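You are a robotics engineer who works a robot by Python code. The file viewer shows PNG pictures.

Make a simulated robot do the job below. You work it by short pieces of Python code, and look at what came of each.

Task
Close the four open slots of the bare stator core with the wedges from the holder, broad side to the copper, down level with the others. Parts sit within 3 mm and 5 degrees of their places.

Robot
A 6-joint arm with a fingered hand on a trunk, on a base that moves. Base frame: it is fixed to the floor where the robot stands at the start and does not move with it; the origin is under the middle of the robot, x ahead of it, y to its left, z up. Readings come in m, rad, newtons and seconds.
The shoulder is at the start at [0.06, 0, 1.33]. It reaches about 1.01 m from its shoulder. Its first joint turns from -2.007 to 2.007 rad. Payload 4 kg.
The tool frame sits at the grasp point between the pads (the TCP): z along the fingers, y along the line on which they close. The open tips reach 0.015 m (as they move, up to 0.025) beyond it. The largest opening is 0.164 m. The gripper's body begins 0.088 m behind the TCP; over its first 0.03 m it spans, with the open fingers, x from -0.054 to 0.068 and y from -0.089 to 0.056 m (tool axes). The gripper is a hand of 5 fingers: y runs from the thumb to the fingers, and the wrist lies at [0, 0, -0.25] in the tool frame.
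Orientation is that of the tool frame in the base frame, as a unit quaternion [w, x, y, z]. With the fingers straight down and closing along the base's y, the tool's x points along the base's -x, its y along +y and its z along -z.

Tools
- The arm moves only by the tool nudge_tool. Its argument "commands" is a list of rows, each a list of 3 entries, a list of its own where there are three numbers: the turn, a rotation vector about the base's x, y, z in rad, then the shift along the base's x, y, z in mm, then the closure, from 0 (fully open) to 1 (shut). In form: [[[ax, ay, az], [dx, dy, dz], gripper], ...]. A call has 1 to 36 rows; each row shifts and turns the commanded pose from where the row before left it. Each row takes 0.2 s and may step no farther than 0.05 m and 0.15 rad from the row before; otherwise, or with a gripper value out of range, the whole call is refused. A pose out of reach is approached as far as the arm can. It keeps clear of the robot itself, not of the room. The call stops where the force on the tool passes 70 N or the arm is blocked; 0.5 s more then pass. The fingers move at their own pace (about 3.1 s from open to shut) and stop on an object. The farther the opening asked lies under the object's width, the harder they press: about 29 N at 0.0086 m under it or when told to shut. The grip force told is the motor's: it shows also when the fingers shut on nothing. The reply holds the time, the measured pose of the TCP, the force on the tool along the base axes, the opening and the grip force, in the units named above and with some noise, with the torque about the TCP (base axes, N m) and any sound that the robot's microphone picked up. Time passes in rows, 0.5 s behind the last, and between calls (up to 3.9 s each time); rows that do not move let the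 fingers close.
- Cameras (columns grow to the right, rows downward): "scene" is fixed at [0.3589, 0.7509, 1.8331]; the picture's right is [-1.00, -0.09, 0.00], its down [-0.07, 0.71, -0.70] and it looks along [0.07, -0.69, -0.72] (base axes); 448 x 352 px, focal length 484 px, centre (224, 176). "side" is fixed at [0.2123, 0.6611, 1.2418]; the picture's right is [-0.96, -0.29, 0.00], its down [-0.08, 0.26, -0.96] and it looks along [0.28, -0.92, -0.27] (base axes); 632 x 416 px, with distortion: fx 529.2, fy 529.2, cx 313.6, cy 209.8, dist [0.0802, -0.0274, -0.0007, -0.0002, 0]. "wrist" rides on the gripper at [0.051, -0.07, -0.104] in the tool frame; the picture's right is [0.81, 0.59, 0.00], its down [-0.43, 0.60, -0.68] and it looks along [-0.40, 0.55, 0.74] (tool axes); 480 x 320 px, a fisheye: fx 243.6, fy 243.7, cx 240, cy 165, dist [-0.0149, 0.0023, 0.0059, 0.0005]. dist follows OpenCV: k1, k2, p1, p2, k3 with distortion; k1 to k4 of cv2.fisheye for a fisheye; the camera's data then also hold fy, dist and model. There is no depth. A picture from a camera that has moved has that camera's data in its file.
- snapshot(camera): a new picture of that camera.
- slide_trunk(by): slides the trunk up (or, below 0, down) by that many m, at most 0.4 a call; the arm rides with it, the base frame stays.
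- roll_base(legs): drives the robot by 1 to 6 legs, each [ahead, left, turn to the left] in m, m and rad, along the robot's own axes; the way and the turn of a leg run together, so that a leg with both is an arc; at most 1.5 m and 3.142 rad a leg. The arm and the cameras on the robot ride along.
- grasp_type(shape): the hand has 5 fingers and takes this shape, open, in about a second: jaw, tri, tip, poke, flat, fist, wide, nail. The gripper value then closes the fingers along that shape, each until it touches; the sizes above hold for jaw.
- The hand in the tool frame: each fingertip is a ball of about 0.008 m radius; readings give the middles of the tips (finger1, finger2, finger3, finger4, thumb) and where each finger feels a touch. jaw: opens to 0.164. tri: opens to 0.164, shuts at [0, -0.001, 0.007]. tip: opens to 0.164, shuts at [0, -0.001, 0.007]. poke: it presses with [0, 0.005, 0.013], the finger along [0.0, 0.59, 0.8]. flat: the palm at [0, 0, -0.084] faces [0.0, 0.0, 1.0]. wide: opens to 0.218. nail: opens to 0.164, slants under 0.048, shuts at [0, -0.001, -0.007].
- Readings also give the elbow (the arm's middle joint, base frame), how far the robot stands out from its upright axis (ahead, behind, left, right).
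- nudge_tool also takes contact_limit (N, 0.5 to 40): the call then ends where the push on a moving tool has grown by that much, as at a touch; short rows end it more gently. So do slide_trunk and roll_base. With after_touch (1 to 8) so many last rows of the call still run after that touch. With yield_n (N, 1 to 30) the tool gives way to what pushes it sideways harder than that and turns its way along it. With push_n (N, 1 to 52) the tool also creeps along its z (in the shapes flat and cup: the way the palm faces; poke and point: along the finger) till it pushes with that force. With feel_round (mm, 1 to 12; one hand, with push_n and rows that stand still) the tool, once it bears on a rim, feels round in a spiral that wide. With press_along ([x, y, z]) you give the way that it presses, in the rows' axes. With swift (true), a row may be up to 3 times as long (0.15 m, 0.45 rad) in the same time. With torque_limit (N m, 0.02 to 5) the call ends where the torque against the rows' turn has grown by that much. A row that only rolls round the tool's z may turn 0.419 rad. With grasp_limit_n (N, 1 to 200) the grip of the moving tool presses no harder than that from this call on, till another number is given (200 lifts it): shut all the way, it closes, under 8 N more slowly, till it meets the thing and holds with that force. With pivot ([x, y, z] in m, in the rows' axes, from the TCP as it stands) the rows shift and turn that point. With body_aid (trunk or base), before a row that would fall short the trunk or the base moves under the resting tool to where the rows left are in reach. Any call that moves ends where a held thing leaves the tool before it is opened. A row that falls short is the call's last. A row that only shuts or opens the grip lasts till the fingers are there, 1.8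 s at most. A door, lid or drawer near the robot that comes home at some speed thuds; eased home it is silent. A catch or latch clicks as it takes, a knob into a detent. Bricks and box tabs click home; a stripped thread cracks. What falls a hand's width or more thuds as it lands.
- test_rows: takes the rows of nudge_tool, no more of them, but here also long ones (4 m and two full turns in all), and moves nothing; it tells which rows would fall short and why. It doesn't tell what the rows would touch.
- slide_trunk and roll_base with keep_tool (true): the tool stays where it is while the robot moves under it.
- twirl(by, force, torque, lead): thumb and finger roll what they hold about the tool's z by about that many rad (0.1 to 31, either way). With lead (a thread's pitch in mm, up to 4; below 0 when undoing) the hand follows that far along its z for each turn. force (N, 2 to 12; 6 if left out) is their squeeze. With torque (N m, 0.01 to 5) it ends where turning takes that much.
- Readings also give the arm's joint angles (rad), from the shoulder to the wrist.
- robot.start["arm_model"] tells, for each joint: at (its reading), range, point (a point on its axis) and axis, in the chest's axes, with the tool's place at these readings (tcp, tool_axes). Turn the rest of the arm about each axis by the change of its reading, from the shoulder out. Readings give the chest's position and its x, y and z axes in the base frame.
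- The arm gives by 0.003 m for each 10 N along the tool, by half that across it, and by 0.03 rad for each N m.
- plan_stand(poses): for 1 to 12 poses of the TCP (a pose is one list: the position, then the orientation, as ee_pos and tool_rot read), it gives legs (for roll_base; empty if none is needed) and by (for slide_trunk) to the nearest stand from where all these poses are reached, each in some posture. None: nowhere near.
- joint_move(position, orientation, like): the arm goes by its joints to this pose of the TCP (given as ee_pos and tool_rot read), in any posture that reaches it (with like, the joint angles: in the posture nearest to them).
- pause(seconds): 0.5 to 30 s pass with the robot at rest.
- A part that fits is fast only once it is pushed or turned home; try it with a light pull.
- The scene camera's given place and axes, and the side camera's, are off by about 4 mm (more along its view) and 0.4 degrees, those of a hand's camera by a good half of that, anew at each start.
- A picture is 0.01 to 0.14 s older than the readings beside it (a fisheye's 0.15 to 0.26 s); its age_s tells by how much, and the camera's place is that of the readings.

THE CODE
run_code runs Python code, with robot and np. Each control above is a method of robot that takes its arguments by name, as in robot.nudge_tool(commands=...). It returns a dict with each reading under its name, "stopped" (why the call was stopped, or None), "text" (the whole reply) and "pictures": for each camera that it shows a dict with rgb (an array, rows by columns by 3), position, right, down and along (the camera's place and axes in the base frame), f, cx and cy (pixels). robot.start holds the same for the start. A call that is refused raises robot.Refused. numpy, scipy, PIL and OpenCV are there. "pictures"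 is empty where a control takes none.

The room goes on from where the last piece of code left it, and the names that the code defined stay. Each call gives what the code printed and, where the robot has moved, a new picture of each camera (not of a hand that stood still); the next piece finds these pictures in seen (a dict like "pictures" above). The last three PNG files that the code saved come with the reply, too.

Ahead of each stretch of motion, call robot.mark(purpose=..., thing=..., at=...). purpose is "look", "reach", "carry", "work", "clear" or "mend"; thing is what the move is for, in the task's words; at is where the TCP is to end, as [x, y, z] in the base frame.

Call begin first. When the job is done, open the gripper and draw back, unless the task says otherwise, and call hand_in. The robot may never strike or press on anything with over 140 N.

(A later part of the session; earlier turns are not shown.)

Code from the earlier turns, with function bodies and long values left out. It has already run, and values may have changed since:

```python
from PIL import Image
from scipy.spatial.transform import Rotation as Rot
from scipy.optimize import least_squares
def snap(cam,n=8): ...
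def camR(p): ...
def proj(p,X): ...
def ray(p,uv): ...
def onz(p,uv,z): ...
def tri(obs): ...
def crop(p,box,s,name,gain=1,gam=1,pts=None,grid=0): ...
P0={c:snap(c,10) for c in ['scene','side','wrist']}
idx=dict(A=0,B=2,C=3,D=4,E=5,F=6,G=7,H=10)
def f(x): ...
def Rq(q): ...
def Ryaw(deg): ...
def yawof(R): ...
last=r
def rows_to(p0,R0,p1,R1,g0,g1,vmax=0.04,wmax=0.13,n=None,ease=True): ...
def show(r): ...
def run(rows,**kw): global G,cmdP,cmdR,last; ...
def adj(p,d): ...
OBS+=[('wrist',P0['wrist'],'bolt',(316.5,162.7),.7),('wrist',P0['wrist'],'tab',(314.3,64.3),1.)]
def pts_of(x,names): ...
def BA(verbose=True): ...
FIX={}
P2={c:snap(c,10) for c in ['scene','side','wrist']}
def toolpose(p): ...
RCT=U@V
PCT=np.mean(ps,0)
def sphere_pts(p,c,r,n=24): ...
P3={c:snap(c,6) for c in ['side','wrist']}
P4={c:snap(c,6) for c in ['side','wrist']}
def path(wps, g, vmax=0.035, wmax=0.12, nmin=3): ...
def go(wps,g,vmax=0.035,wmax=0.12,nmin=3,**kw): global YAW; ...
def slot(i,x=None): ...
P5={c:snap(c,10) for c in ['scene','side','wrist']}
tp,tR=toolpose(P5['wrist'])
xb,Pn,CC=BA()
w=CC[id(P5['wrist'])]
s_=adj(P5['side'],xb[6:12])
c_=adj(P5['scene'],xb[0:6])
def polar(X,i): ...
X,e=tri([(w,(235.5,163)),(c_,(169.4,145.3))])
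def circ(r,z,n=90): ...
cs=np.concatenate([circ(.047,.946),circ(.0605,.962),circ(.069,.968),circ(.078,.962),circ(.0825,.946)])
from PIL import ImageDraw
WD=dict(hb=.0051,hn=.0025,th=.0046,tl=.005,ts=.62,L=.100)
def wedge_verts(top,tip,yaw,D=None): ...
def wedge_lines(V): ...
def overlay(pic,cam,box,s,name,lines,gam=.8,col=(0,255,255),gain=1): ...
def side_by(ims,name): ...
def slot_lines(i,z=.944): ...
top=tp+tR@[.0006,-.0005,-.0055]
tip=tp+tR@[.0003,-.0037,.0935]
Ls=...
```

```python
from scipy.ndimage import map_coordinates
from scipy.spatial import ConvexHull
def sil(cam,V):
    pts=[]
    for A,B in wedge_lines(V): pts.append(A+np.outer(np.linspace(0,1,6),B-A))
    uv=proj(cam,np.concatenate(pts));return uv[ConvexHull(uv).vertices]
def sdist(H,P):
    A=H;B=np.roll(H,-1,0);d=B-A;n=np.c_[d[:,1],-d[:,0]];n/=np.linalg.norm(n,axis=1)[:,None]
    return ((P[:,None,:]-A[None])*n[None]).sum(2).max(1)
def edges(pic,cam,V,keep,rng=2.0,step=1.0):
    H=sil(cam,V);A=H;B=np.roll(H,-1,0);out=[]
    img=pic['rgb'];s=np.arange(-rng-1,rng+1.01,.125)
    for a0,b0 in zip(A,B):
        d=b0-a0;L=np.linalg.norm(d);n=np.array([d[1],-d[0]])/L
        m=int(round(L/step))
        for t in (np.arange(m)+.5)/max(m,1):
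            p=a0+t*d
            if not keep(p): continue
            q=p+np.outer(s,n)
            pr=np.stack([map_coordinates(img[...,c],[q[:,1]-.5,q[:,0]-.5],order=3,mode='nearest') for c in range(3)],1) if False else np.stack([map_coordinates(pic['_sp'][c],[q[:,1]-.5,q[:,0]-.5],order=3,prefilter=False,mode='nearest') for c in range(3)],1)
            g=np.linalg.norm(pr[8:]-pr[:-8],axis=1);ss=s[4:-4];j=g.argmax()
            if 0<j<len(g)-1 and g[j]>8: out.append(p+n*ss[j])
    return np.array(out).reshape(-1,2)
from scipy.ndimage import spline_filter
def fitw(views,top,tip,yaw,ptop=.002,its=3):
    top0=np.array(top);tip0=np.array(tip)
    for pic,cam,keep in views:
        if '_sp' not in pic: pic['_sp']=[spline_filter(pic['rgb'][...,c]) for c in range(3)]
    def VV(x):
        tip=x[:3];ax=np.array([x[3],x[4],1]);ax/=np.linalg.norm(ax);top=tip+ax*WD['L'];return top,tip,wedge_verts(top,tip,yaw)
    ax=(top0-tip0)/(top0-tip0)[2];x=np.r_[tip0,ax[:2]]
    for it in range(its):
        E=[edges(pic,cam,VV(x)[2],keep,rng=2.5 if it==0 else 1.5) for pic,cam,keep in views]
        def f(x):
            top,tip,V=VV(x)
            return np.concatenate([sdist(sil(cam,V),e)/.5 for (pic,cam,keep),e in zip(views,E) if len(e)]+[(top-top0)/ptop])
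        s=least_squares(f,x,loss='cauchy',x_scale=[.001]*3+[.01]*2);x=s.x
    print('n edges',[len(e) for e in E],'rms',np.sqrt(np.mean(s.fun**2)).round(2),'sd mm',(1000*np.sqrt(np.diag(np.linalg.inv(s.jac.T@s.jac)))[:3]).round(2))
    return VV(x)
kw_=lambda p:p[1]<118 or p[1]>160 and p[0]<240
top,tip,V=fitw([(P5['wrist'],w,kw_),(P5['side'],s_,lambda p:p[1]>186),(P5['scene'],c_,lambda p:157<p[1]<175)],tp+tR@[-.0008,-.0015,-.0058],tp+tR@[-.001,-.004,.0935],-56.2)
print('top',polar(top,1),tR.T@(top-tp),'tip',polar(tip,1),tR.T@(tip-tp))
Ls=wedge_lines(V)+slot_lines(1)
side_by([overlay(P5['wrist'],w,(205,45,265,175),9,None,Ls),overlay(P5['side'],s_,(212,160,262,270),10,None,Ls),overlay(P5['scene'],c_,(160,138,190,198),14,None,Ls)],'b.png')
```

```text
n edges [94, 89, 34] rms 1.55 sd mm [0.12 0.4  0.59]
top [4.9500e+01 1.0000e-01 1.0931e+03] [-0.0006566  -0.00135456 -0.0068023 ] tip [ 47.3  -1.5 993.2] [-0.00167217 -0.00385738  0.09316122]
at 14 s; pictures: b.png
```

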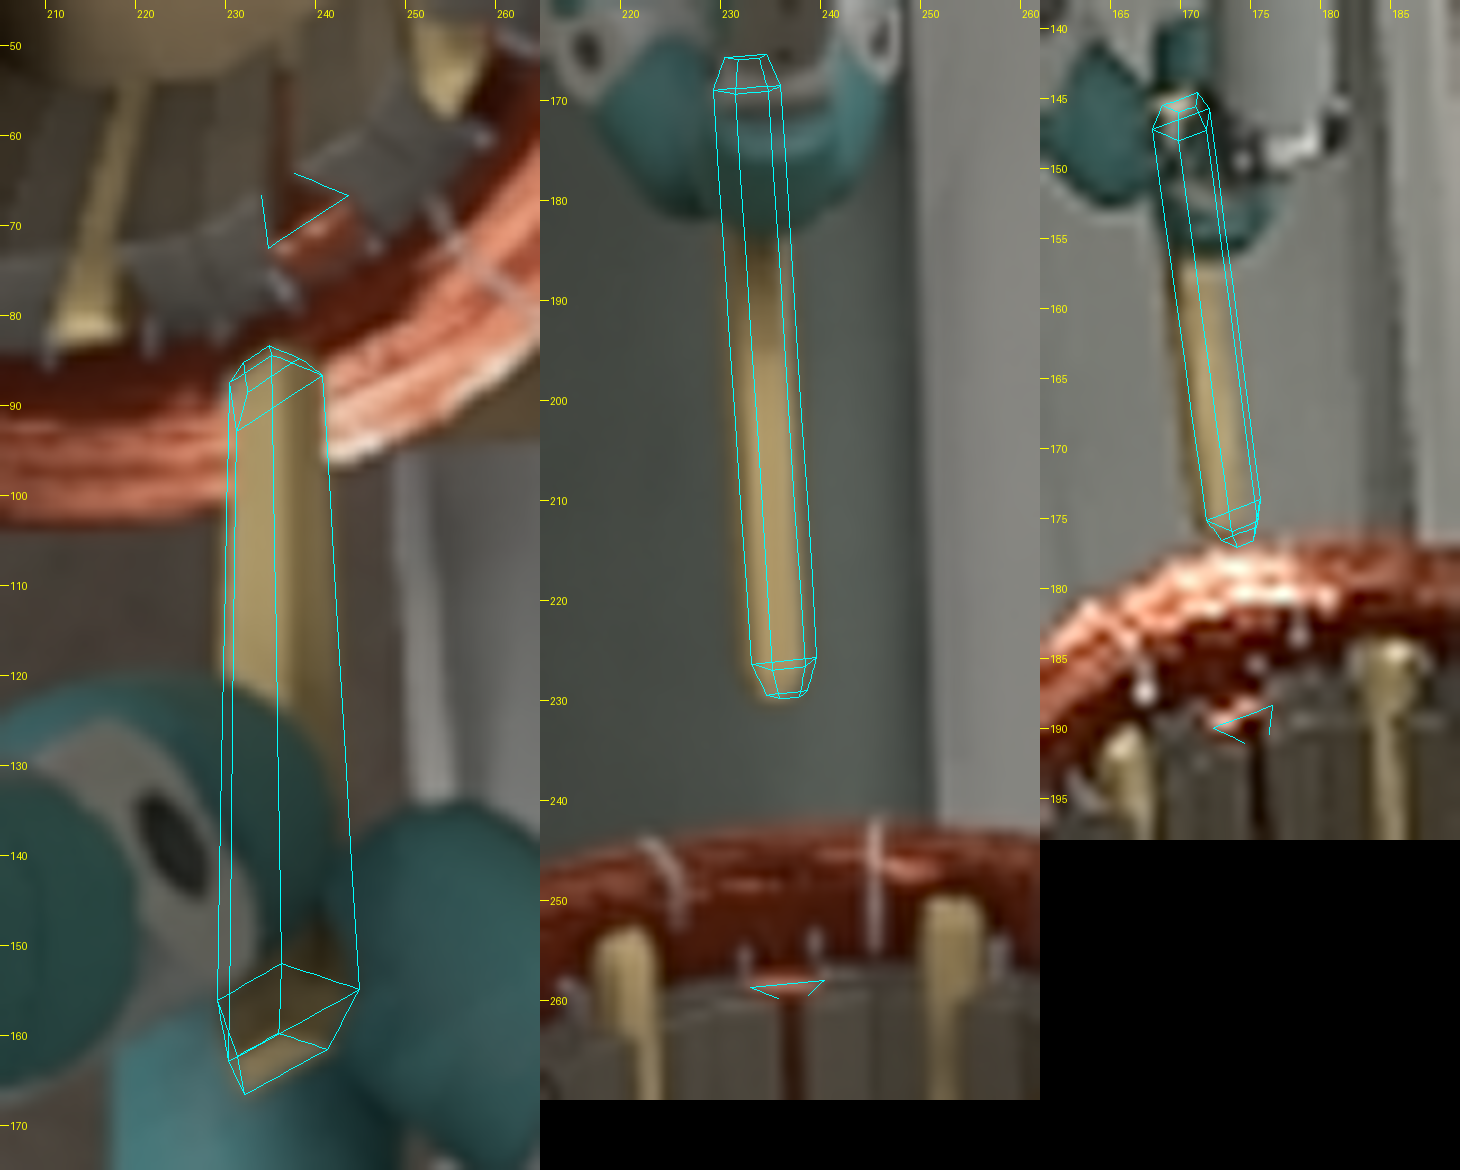

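```python
def prof(pic,v0,v1,u0,u1):
    a=pic['rgb'][v0:v1,u0:u1].mean(0);return a
for nm,p in [('P3',P3),('P4',P4),('P5',P5)]:
    a=prof(p['wrist'],106,114,226,247);print(nm,a[:,0].round(0).astype(int),'\n  ',(a[:,0]-a[:,2]).round(0).astype(int))
side_by([crop(p['wrist'],(222,140,252,172),14,None,gam=.8,grid=5) for p in (P3,P4,P5)],'a.png')
d=P5['side']['rgb']-P0['side']['rgb']
for v in (200,210,220): print(v,d[v:v+3,227:243,0].mean(0).round(0),(d[v:v+3,227:243,0]-d[v:v+3,227:243,2]).mean(0).round(0))
print(P4['wrist']['position'],P3['wrist']['position'])
```

```text
P3 [ 41  36  32  30  46  78  92  96  96  96  98 107 113 112 112 111  98  74
  47  42  43] 
   [-1  4  9 15 24 35 42 46 47 48 50 52 55 56 56 53 45 35 24 18 16]
P4 [ 42  40  37  38  56  86  92  91  90  91  96 101 103 103 104 100  74  47
  37  37  38] 
   [15 16 16 21 29 38 43 44 45 46 48 50 51 51 50 45 35 24 17 15 14]
P5 [ 52  51  55  84 125 150 153 152 152 149 134 108  94  93  93  85  69  58
  55  54  54] 
   [13 15 22 36 53 64 70 71 70 68 63 56 51 48 45 39 29 20 16 14 14]
200 [-10.  -9.  -6.   5.  25.  59.  92.  94.  93.  81.  37.   5.   0.  -1.
  -1.  -1.] [ 1.  2.  9. 23. 42. 59. 70. 75. 72. 59. 37. 16.  5.  1.  1.  0.]
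210 [-10.  -8.  -8.  -3.  15.  37.  83.  94.  94.  88.  52.  12.   2.   0.
  -0.   0.] [ 0.  1.  4. 15. 33. 52. 67. 75. 74. 65. 45. 22.  7.  2.  0. -0.]
220 [-8. -8. -8. -6.  4. 28. 60. 89. 91. 88. 72. 30.  4.  1.  0.  0.] [ 1.  1.  2.  9. 23. 42. 60. 70. 74. 70. 56. 33. 13.  3.  1.  0.]
[0.3093 0.1331 1.0512] [0.3087 0.1333 1.0507]
at 14 s; pictures: a.png
```

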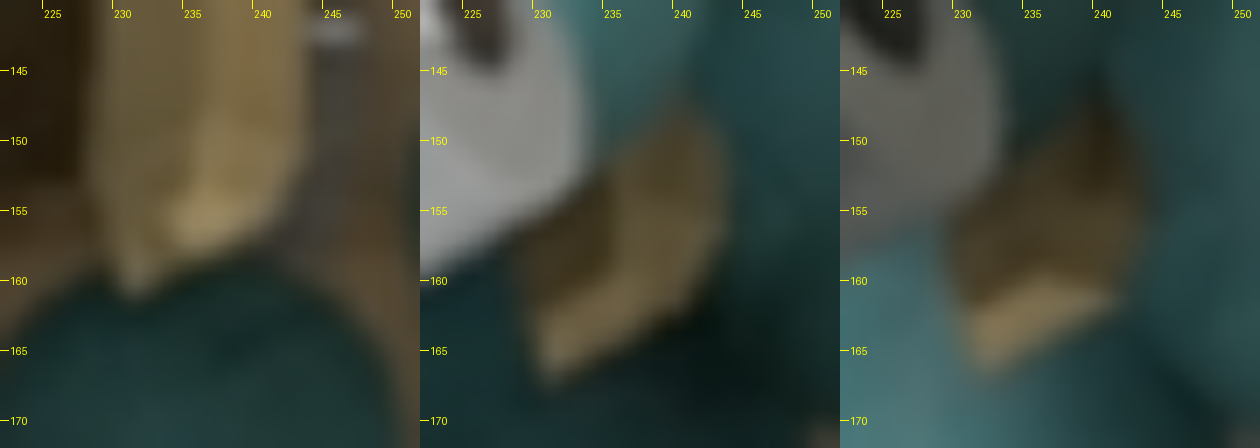

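```python
def unpolar(r,t,z,i):
    sp,sy=slot(i);e=np.array([np.cos(np.radians(sy)),np.sin(np.radians(sy))]);tt=np.array([-e[1],e[0]])
    return np.r_[xb[18:20]+(r*e+t*tt)/1000,z/1000]
def align_rows(tp,top,tip,target,g,n,tilt=1.0,dyaw=0):
    ax=(top-tip)/np.linalg.norm(top-tip);rv=np.cross(ax,[0,0,1.])*tilt+np.array([0,0,np.radians(dyaw)]);R=Rot.from_rotvec(rv)
    newtp=target-R.apply(tip-tp)
    print('rv deg',np.degrees(rv).round(2),'shift',((newtp-tp)*1000).round(1))
    return rows_to(tp,Rot.identity(),newtp,R,g,g,n=n)
top=unpolar(49.3,0.3,1093,1);tip=unpolar(46.9,-0.7,993,1)
topT=tR.T@(top-tp);tipT=tR.T@(tip-tp)
robot.mark(purpose="carry",thing="wedge into the open slot",at=[0.556,-0.054,1.042])
r=run(align_rows(tp,top,tip,unpolar(49.3,0,949,1),1.0,5,dyaw=-.3),contact_limit=3)
P6={c:snap(c,10) for c in ['scene','side','wrist']}
tp,tR=toolpose(P6['wrist']);w=adj(P6['wrist'],xb[12:18])
top=tp+tR@topT;tip=tp+tR@tipT;print(polar(top,1),polar(tip,1))
Ls=wedge_lines(wedge_verts(top,tip,-56.4))+slot_lines(1)
for k in 'ABC': Ls+=wedge_lines(wedge_verts(Pn[k],Pn[k]-[0,0,.02],slot(idx[k])[1]))[:16]
side_by([overlay(P6['wrist'],w,(200,55,270,125),10,None,Ls),overlay(P6['side'],s_,(212,200,262,270),10,None,Ls)],'b.png')
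side_by([crop(P6['wrist'],(215,62,260,107),16,None,gam=.8,grid=5),crop(P6['side'],(222,228,252,273),16,None,gam=.8,grid=5)],'a.png')
```

```text
rv deg [-0.83 -1.24 -0.3 ] shift [ -0.1  -0.3 -43.9]
t: 16.5
ee_pos: [0.5563, -0.0541, 1.0434]
tool_rot: [0.011, 0.958, 0.287, 0.008]
force: [0.8, 0.4, -0.4]
torque: [0.0, 0.0, 0.03]
grip_width: 0.0022
grasp_force: 10.6
fingertips: [[0.1002, -0.0336, -0.0002], [0.0062, 0.0069, 0.0064], [-0.0057, 0.0067, 0.0072], [-0.0891, -0.0293, 0.0051], [-0.0001, -0.0066, 0.006]]
touch: [-, [0.0029, 0.0039, 0.0063], [-0.0034, 0.0047, 0.0065], -, [-0.0001, -0.0032, 0.0061]]
joint angles: [0.105, 0.583, 0.0, 1.948, -0.021, 0.585, 0.901]
joints allow a turn about the tool's z of: [2.094, -3.84]
cmd [ 0.5559 -0.0541  1.0411] yaw cmd/meas -56.55 -56.65
[ 4.8800e+01 -6.0000e-01  1.0477e+03] [ 4.860e+01 -1.000e-01  9.477e+02]
at 16 s; pictures: scene, wrist, side, b.png, a.png
```

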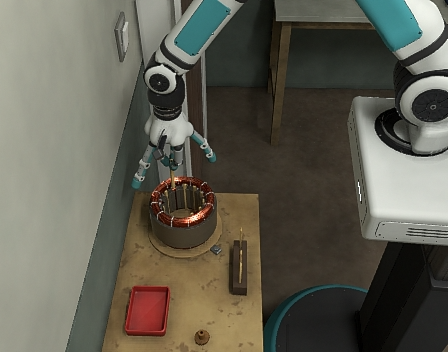

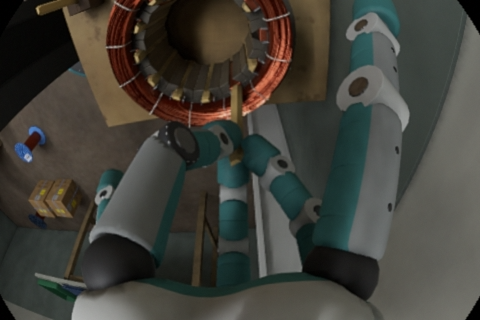

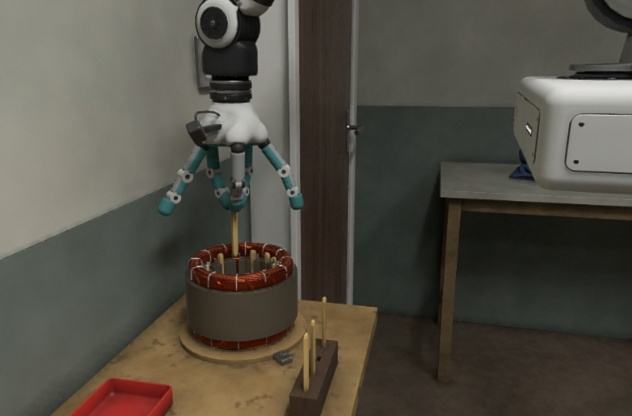

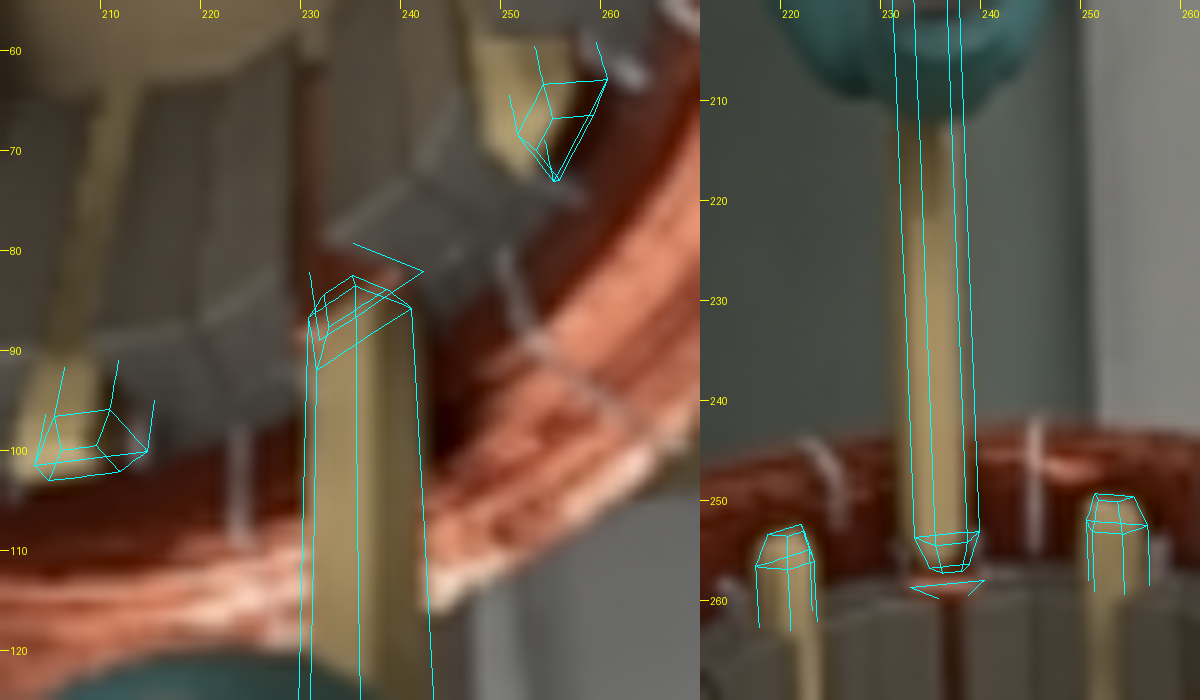

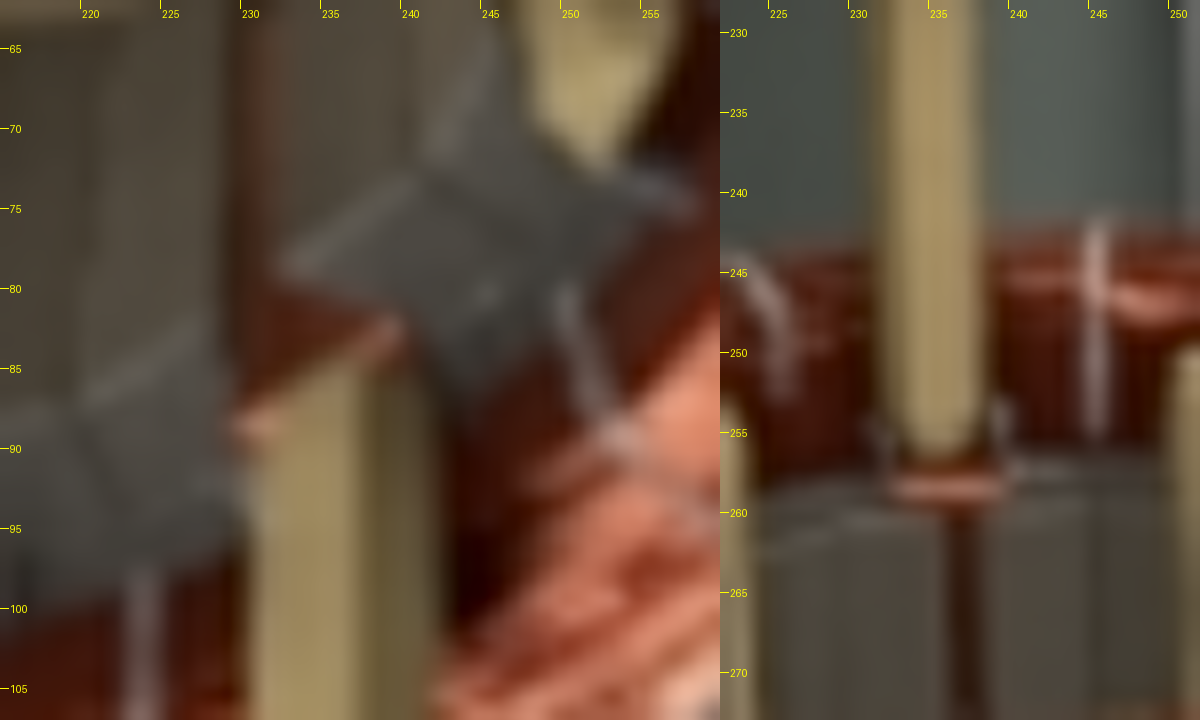

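```python
crop(P6['wrist'],(125,0,285,115),8,'a.png',gam=.8,grid=10,pts=proj(w,[Pn[k] for k in idx]))
print(proj(w,[Pn[k] for k in idx]).round(1))
print(P6['wrist']['position'],tp,last['ee_pos'])
```

```text
[[256.   69.1]
 [208.2 101.2]
 [178.9  98.5]
 [153.9  83.5]
 [139.   58.6]
 [138.8  28.7]
 [155.6   1.3]
 [250.7   9. ]]
[0.5568 0.0332 1.1446] [ 0.55618915 -0.05538832  1.04108476] [0.5563, -0.0541, 1.0434]
at 16 s; pictures: a.png
```

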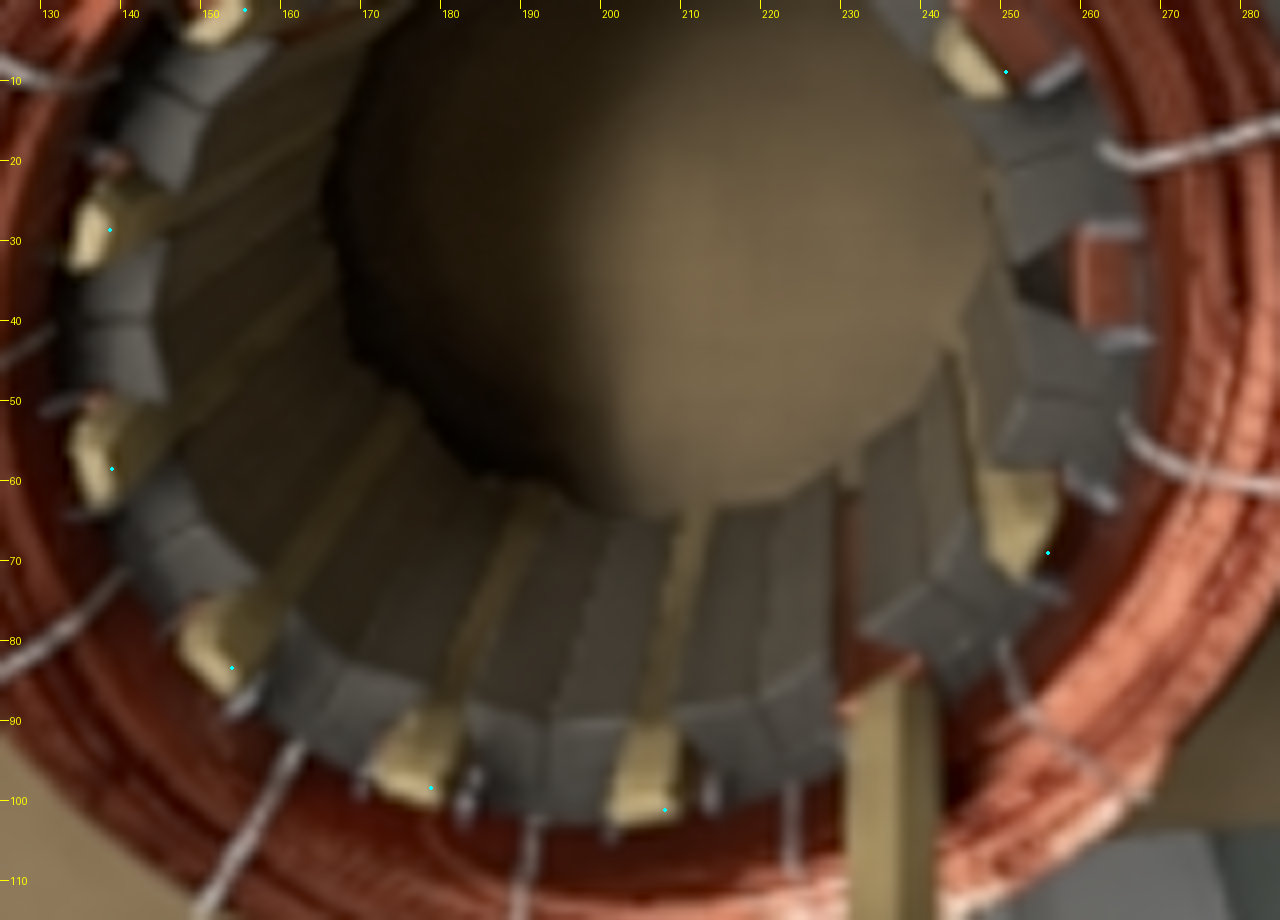

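```python
import inspect
for n,u in dict(F=(136.3,29.5),E=(136.4,58.2),D=(150.8,82.7),C=(175.8,97.8),B=(205.5,100.7),A=(252.5,68.3),H=(246.2,8.3)).items():
    OBS.append(('wrist',P6['wrist'],n,u,.4))
def BA(verbose=True,pp=.0008,pr_=.004):
    names=sorted({o[2] for o in OBS}-set(idx)-{'w1','w2','w3','w4'}-set(FIX))
    wp=[];
    for o in OBS:
        if o[0]=='wrist' and not any(o[1] is q for q in wp): wp.append(o[1])
    x0=np.r_[np.zeros(18),.53,-.012,.05,-.46,.958,.379,.107,.0315,.06,.95,np.concatenate([tri([(o[1],o[3]) for o in OBS if o[2]==k])[0] for k in names]),np.zeros(6*len(wp))]
    n0=28+3*len(names)
    def cams(x):
        C={}
        for o in OBS:
            if id(o[1]) in C: continue
            if o[0]=='wrist':
                j=[q is o[1] for q in wp].index(True);C[id(o[1])]=adj(o[1],x[12:18]+x[n0+6*j:n0+6*j+6])
            else: C[id(o[1])]=adj(o[1],x[0:6] if o[0]=='scene' else x[6:12])
        return C
    def f(x):
        Pn=pts_of(x,names);Pn.update(FIX);C=cams(x)
        r=[(proj(C[id(o[1])],Pn[o[2]])[0]-o[3])/o[4] for o in OBS]
        pr=np.r_[.004,.004,.006,[.007]*3]
        return np.r_[np.concatenate(r),x[0:6]/pr,x[6:12]/pr,x[12:18]/(pr*.6),x[n0:]/np.tile([pp]*3+[pr_]*3,len(wp))]
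    s=least_squares(f,x0,loss='soft_l1',f_scale=2,x_scale=0.001);x=s.x
    Pn=pts_of(x,names)
    if verbose:
        print('cost',s.cost,len(OBS),'wrist',x[12:18].round(4))
        print('stator',x[18:23].round(4),np.degrees(x[21]));print('holder',x[23:28].round(4),np.degrees(x[26]))
        print(x[n0:].reshape(-1,6).round(4))
    return x,Pn,cams(x)
xb,Pn,CC=BA()
w=CC[id(P6['wrist'])];s_=adj(P5['side'],xb[6:12]);c_=adj(P5['scene'],xb[0:6])
def feat(pic,kind):
    a=pic['rgb']
    if kind=='yel': f=(a[...,1]-a[...,2])*2.5; f=np.stack([f,0*f,0*f],-1)
    else: f=a
    q=dict(pic);q['rgb']=f;q.pop('_sp',None);return q
def toolpose_adj(cam):
    # tool pose from an adjusted wrist camera
    Rm=Rot.from_rotvec(xb[15:18]).as_matrix();Rc=Rm.T@camR(cam);pos=cam['position']-Rc.T@xb[12:15];Rt=Rc.T@RCT;return pos-Rt@PCT,Rt
tp,tR=toolpose_adj(w)
top,tip,V=fitw([(feat(P6['wrist'],'yel'),w,lambda p:p[1]<118 or p[1]>160 and p[0]<240),(feat(P6['side'],'yel'),s_,lambda p:p[1]>215)],tp+tR@topT,tp+tR@tipT,-56.4)
print('top',polar(top,1),tR.T@(top-tp),'tip',polar(tip,1),tR.T@(tip-tp))
Ls=wedge_lines(V)+slot_lines(1)
for k in 'ABC': Ls+=wedge_lines(wedge_verts(Pn[k],Pn[k]-[0,0,.02],slot(idx[k])[1]))[:16]
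side_by([overlay(P6['wrist'],w,(200,55,270,175),9,None,Ls),overlay(P6['side'],s_,(212,190,262,270),13,None,Ls)],'b.png')
```

```text
cost 33.22248508700442 82 wrist [ 0.003  -0.0015 -0.0035 -0.0021 -0.0001  0.0009]
stator [ 0.5278 -0.0123  0.0499 -0.4615  0.9587] -26.441809212436898
holder [0.3789 0.1041 0.0321 0.0655 0.9494] 3.7513621556419965
[[ 0.     -0.0002 -0.0002 -0.0001 -0.0007 -0.0027]
 [ 0.0003 -0.0001  0.0005 -0.0005 -0.0005 -0.0005]
 [-0.0004  0.      0.0003 -0.      0.002   0.0015]
 [ 0.0002  0.     -0.0005 -0.0001 -0.     -0.001 ]
 [-0.0007 -0.0003  0.0002 -0.0014  0.001   0.0053]
 [ 0.0009  0.0004 -0.0004  0.0003 -0.0018 -0.0011]]
n edges [81, 87] rms 0.77 sd mm [0.13 0.24 0.48]
top [5.1000e+01 4.0000e-01 1.0481e+03] [-0.00027713 -0.00116125 -0.00641782] tip [ 52.5   1.2 948.1] [-0.00069152 -0.00228147  0.09357504]
at 16 s; pictures: b.png
```

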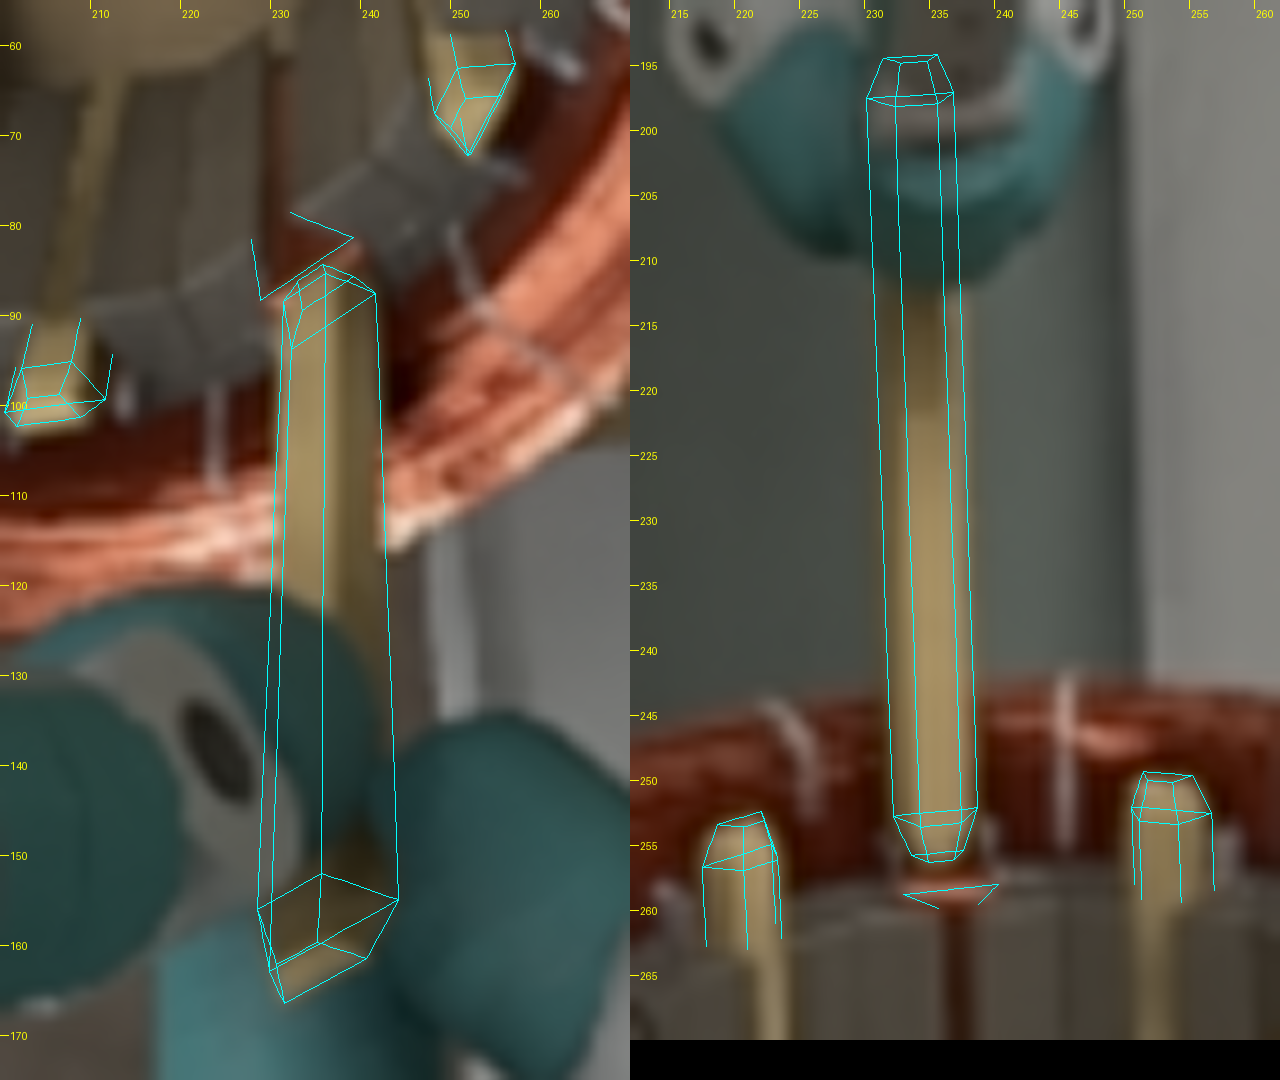

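```python
topT=tR.T@(top-tp);tipT=tR.T@(tip-tp)
r=run(align_rows(tp,top,tip,unpolar(49.7,0.3,946.5,1),1.0,2,tilt=.6),contact_limit=3)
P7={c:snap(c,10) for c in ['side','wrist']}
side_by([crop(P7['wrist'],(215,62,260,107),16,None,gam=.8,grid=5),crop(P7['side'],(222,228,252,273),16,None,gam=.8,grid=5)],'a.png')
```

```text
rv deg [0.29 0.49 0.  ] shift [-1.4  1.4 -1.6]
t: 17.2
ee_pos: [0.5534, -0.0532, 1.0404]
tool_rot: [0.005, 0.958, 0.288, 0.004]
force: [-0.7, 0.6, 0.3]
torque: [-0.02, 0.0, -0.03]
grip_width: 0.0018
grasp_force: 10.7
fingertips: [[0.1002, -0.0336, -0.0002], [0.0063, 0.0063, 0.007], [-0.0057, 0.0067, 0.0072], [-0.0891, -0.0293, 0.0051], [-0.0001, -0.0066, 0.006]]
touch: [-, [0.0036, 0.005, 0.0074], [-0.0033, 0.003, 0.0069], -, [0.0006, -0.0034, 0.0058]]
joint angles: [0.106, 0.59, 0.0, 1.944, -0.01, 0.595, 0.89]
joints allow a turn about the tool's z of: [2.094, -3.84]
cmd [ 0.5544 -0.0527  1.0395] yaw cmd/meas -56.54 -56.54
at 17 s; pictures: scene, wrist, side, a.png
```

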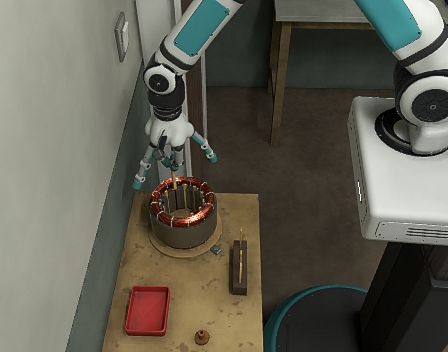

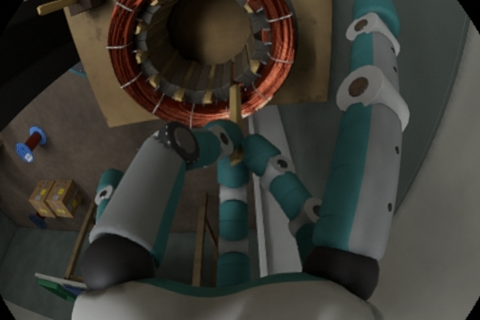

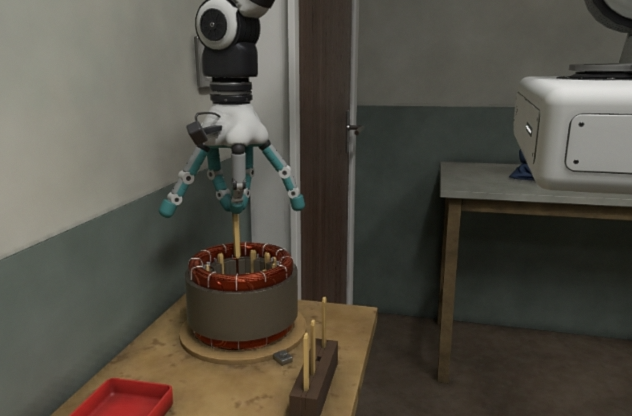

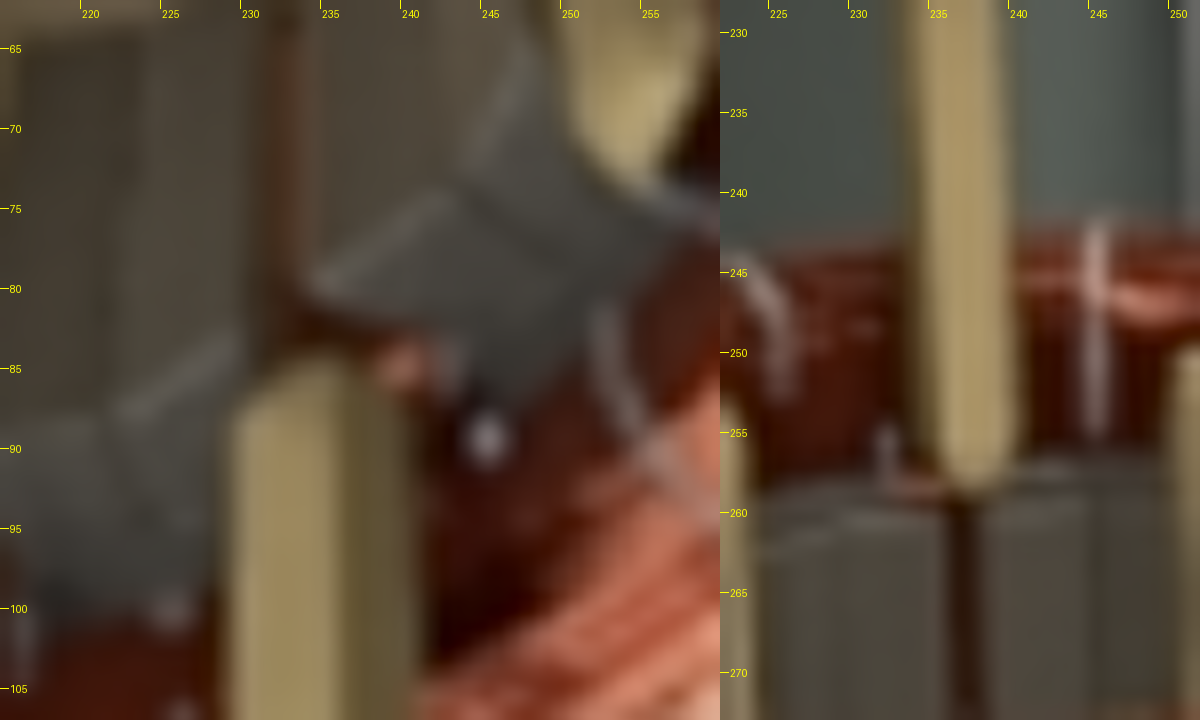

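```python
def rt(r,t,z,i):
    sy=np.radians(slot(i)[1]);return [float(r*np.cos(sy)-t*np.sin(sy)),float(r*np.sin(sy)+t*np.cos(sy)),float(z)]
Z3=[0,0,0]
robot.mark(purpose="work",thing="wedge into the open slot",at=[0.555,-0.053,0.98])
r=run([[Z3,rt(-.2,.9,-.3,1),1.0]]+[[Z3,[0,0,-2],1.0]]*6,contact_limit=2.5)
P8={c:snap(c,6) for c in ['side','wrist']}
side_by([crop(P8['wrist'],(205,62,270,177),8,None,gam=.8,grid=5),crop(P8['side'],(212,200,262,280),11,None,gam=.8,grid=5)],'a.png')
```

```text
t: 19.0
ee_pos: [0.5547, -0.0507, 1.0279]
tool_rot: [0.005, 0.958, 0.288, 0.004]
force: [0.3, -0.5, 0.3]
torque: [-0.01, 0.01, -0.02]
grip_width: 0.0018
grasp_force: 10.7
fingertips: [[0.1002, -0.0336, -0.0002], [0.0063, 0.0063, 0.007], [-0.0057, 0.0067, 0.0072], [-0.0891, -0.0293, 0.0051], [-0.0001, -0.0066, 0.006]]
touch: [-, [0.0034, 0.0043, 0.0073], [-0.0031, 0.0038, 0.0074], -, [0.0001, -0.0027, 0.0057]]
joint angles: [0.103, 0.618, 0.0, 1.939, -0.01, 0.572, 0.892]
joints allow a turn about the tool's z of: [2.094, -3.84]
cmd [ 0.5551 -0.0521  1.0272] yaw cmd/meas -56.54 -56.54
at 19 s; pictures: scene, wrist, side, a.png
```

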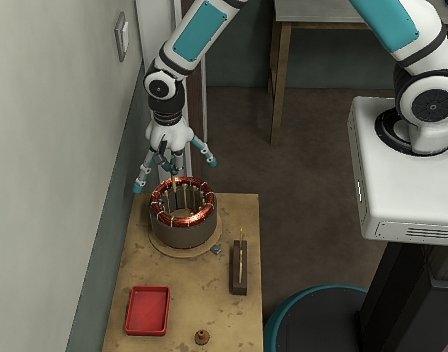

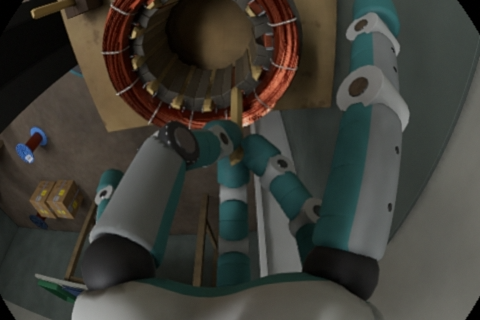

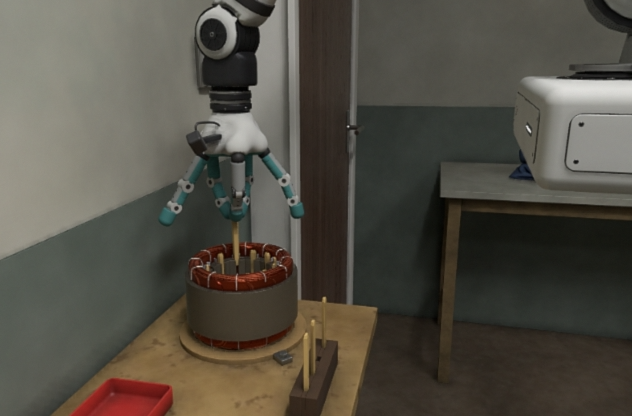

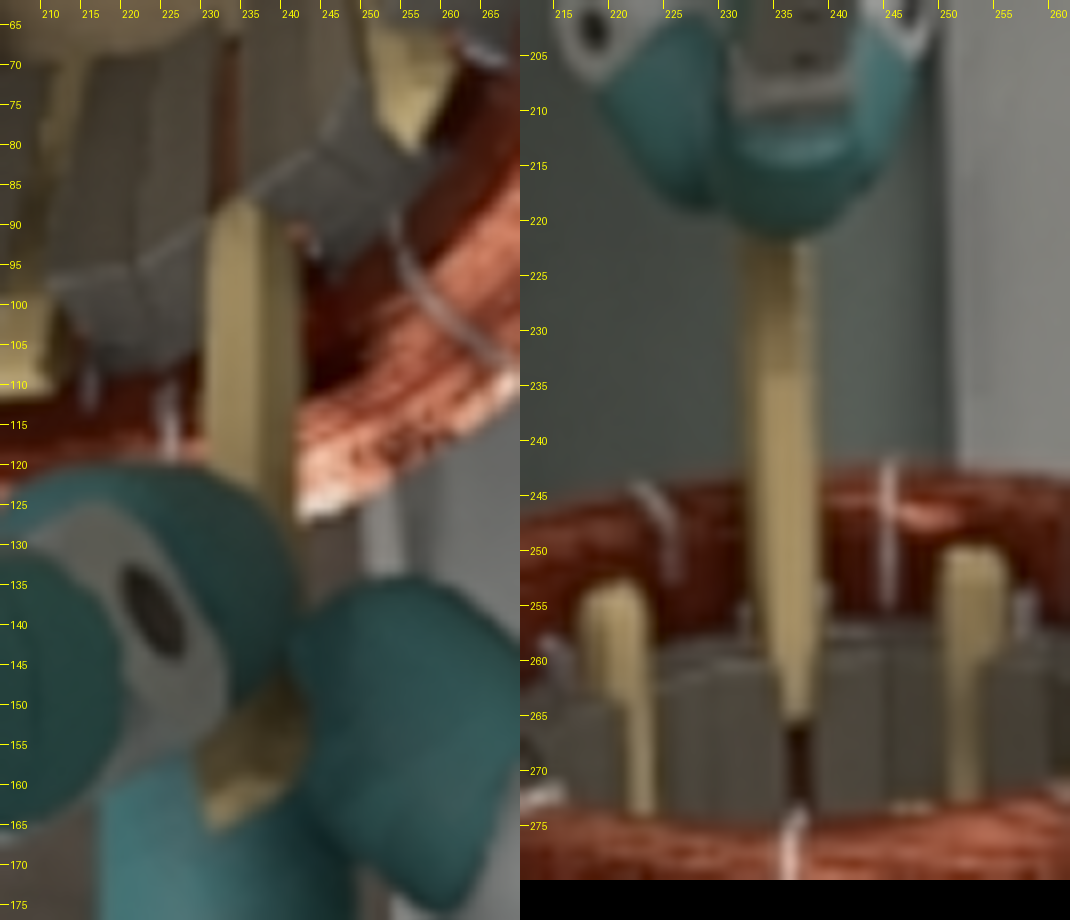

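```python
r=run([[Z3,rt(.1,-.04,-4.3,1),1.0]]*10+[[Z3,Z3,1.0]]*2,contact_limit=8)
P9={c:snap(c,6) for c in ['side','wrist']}
side_by([crop(P9['wrist'],(190,62,290,187),7,None,gam=.8,grid=10),crop(P9['side'],(202,200,272,280),10,None,gam=.8,grid=5)],'a.png')
```

```text
t: 21.6
ee_pos: [0.5545, -0.0531, 0.9855]
tool_rot: [0.005, 0.958, 0.288, 0.004]
force: [-0.3, -0.4, -0.3]
mean force: [0.31, -0.31, 0.56]
torque: [0.0, 0.02, -0.05]
grip_width: 0.0023
grasp_force: 10.4
fingertips: [[0.1002, -0.0336, -0.0002], [0.0063, 0.0063, 0.007], [-0.0063, 0.0072, 0.0058], [-0.0891, -0.0293, 0.0051], [-0.0001, -0.0066, 0.006]]
touch: [-, [0.0025, 0.0038, 0.006], [-0.0032, 0.0037, 0.006], -, [-0.0002, -0.0017, 0.0062]]
joint angles: [0.105, 0.716, 0.0, 1.916, -0.012, 0.496, 0.894]
joints allow a turn about the tool's z of: [2.094, -3.84]
cmd [ 0.5553 -0.0531  0.9842] yaw cmd/meas -56.54 -56.54
at 22 s; pictures: scene, wrist, side, a.png
```

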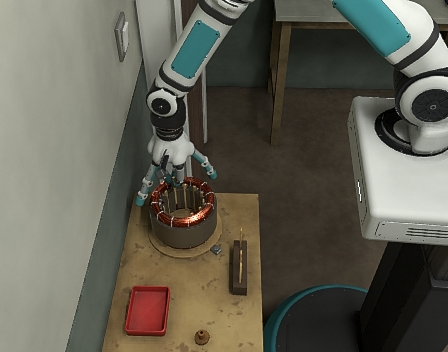

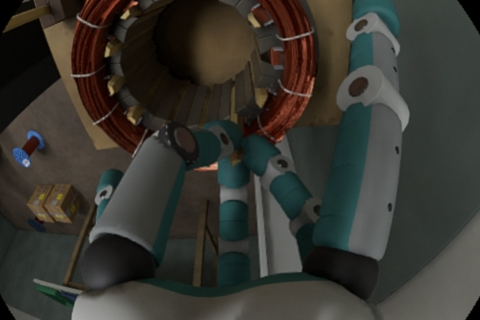

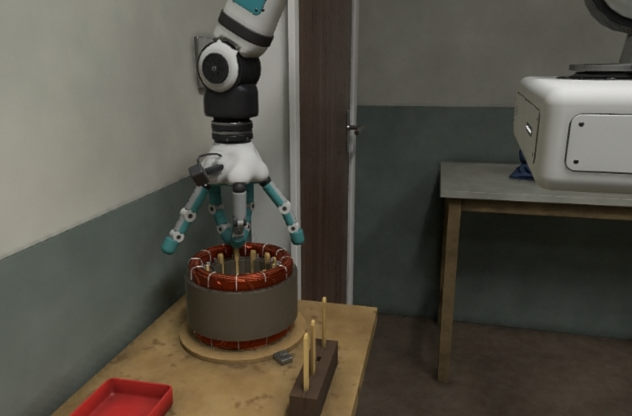

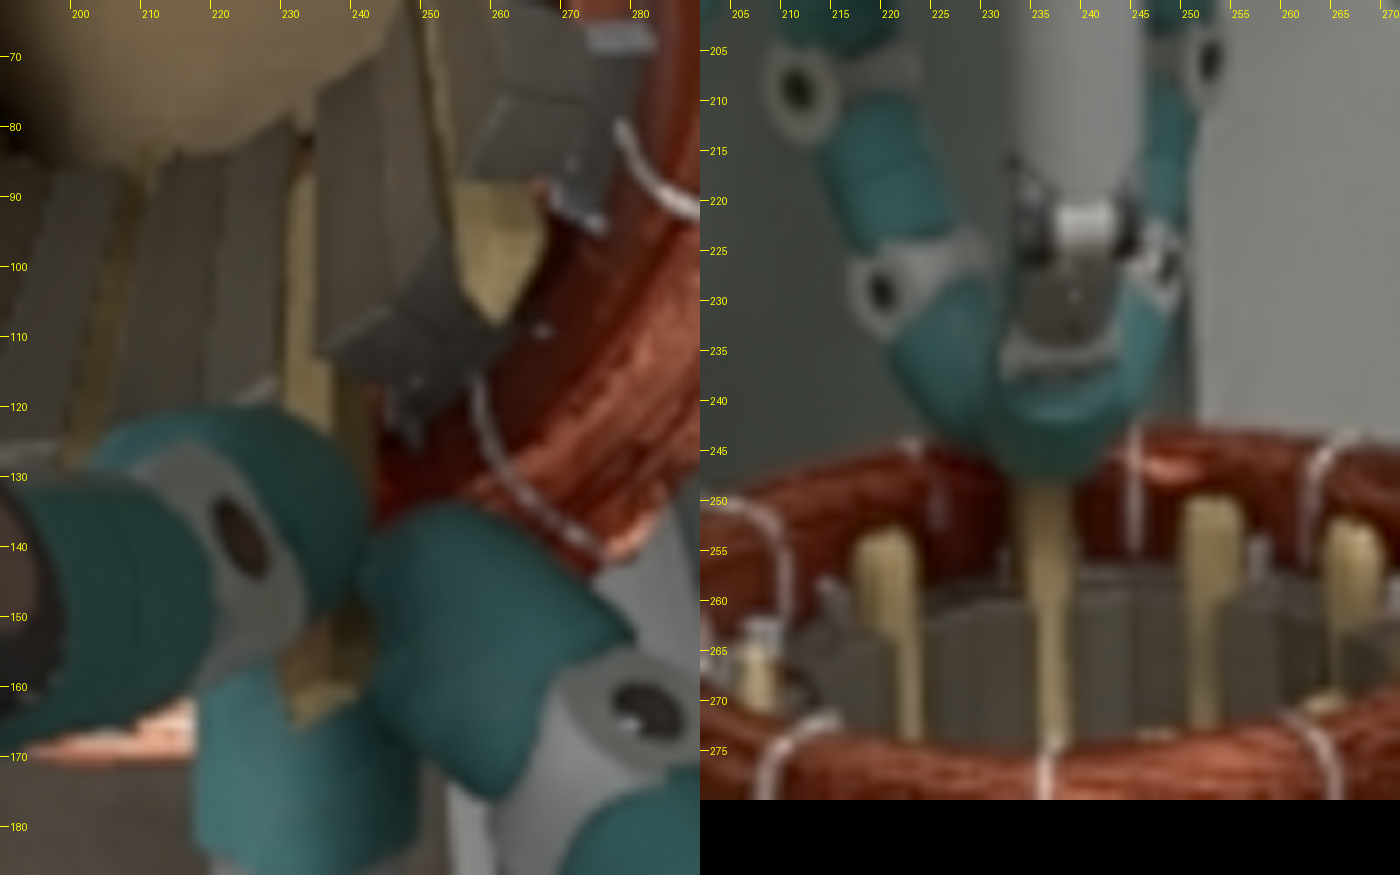

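```python
robot.mark(purpose="clear",thing="wedge in the slot",at=[0.555,-0.053,0.985])
r=run([[Z3,Z3,.93]]*2)
P10={c:snap(c,6) for c in ['side','wrist']}
side_by([crop(P10['wrist'],(190,62,290,187),7,None,gam=.8,grid=10),crop(P10['side'],(202,200,272,280),10,None,gam=.8,grid=5)],'a.png')
```

```text
t: 23.2
ee_pos: [0.5545, -0.0529, 0.9855]
tool_rot: [0.005, 0.958, 0.288, 0.004]
force: [-0.3, -0.1, 0.9]
mean force: [-0.25, -0.15, 0.17]
torque: [-0.02, 0.05, 0.0]
grip_width: 0.0106
grasp_force: 0.0
fingertips: [[0.1088, -0.0347, -0.0071], [0.0079, 0.0107, 0.0068], [-0.0085, 0.0108, 0.0073], [-0.1115, -0.0361, -0.0107], [-0.0001, -0.0131, 0.007]]
joint angles: [0.105, 0.716, 0.0, 1.916, -0.012, 0.497, 0.894]
joints allow a turn about the tool's z of: [2.094, -3.84]
cmd [ 0.5553 -0.0531  0.9842] yaw cmd/meas -56.54 -56.54
at 23 s; pictures: scene, wrist, side, a.png
```

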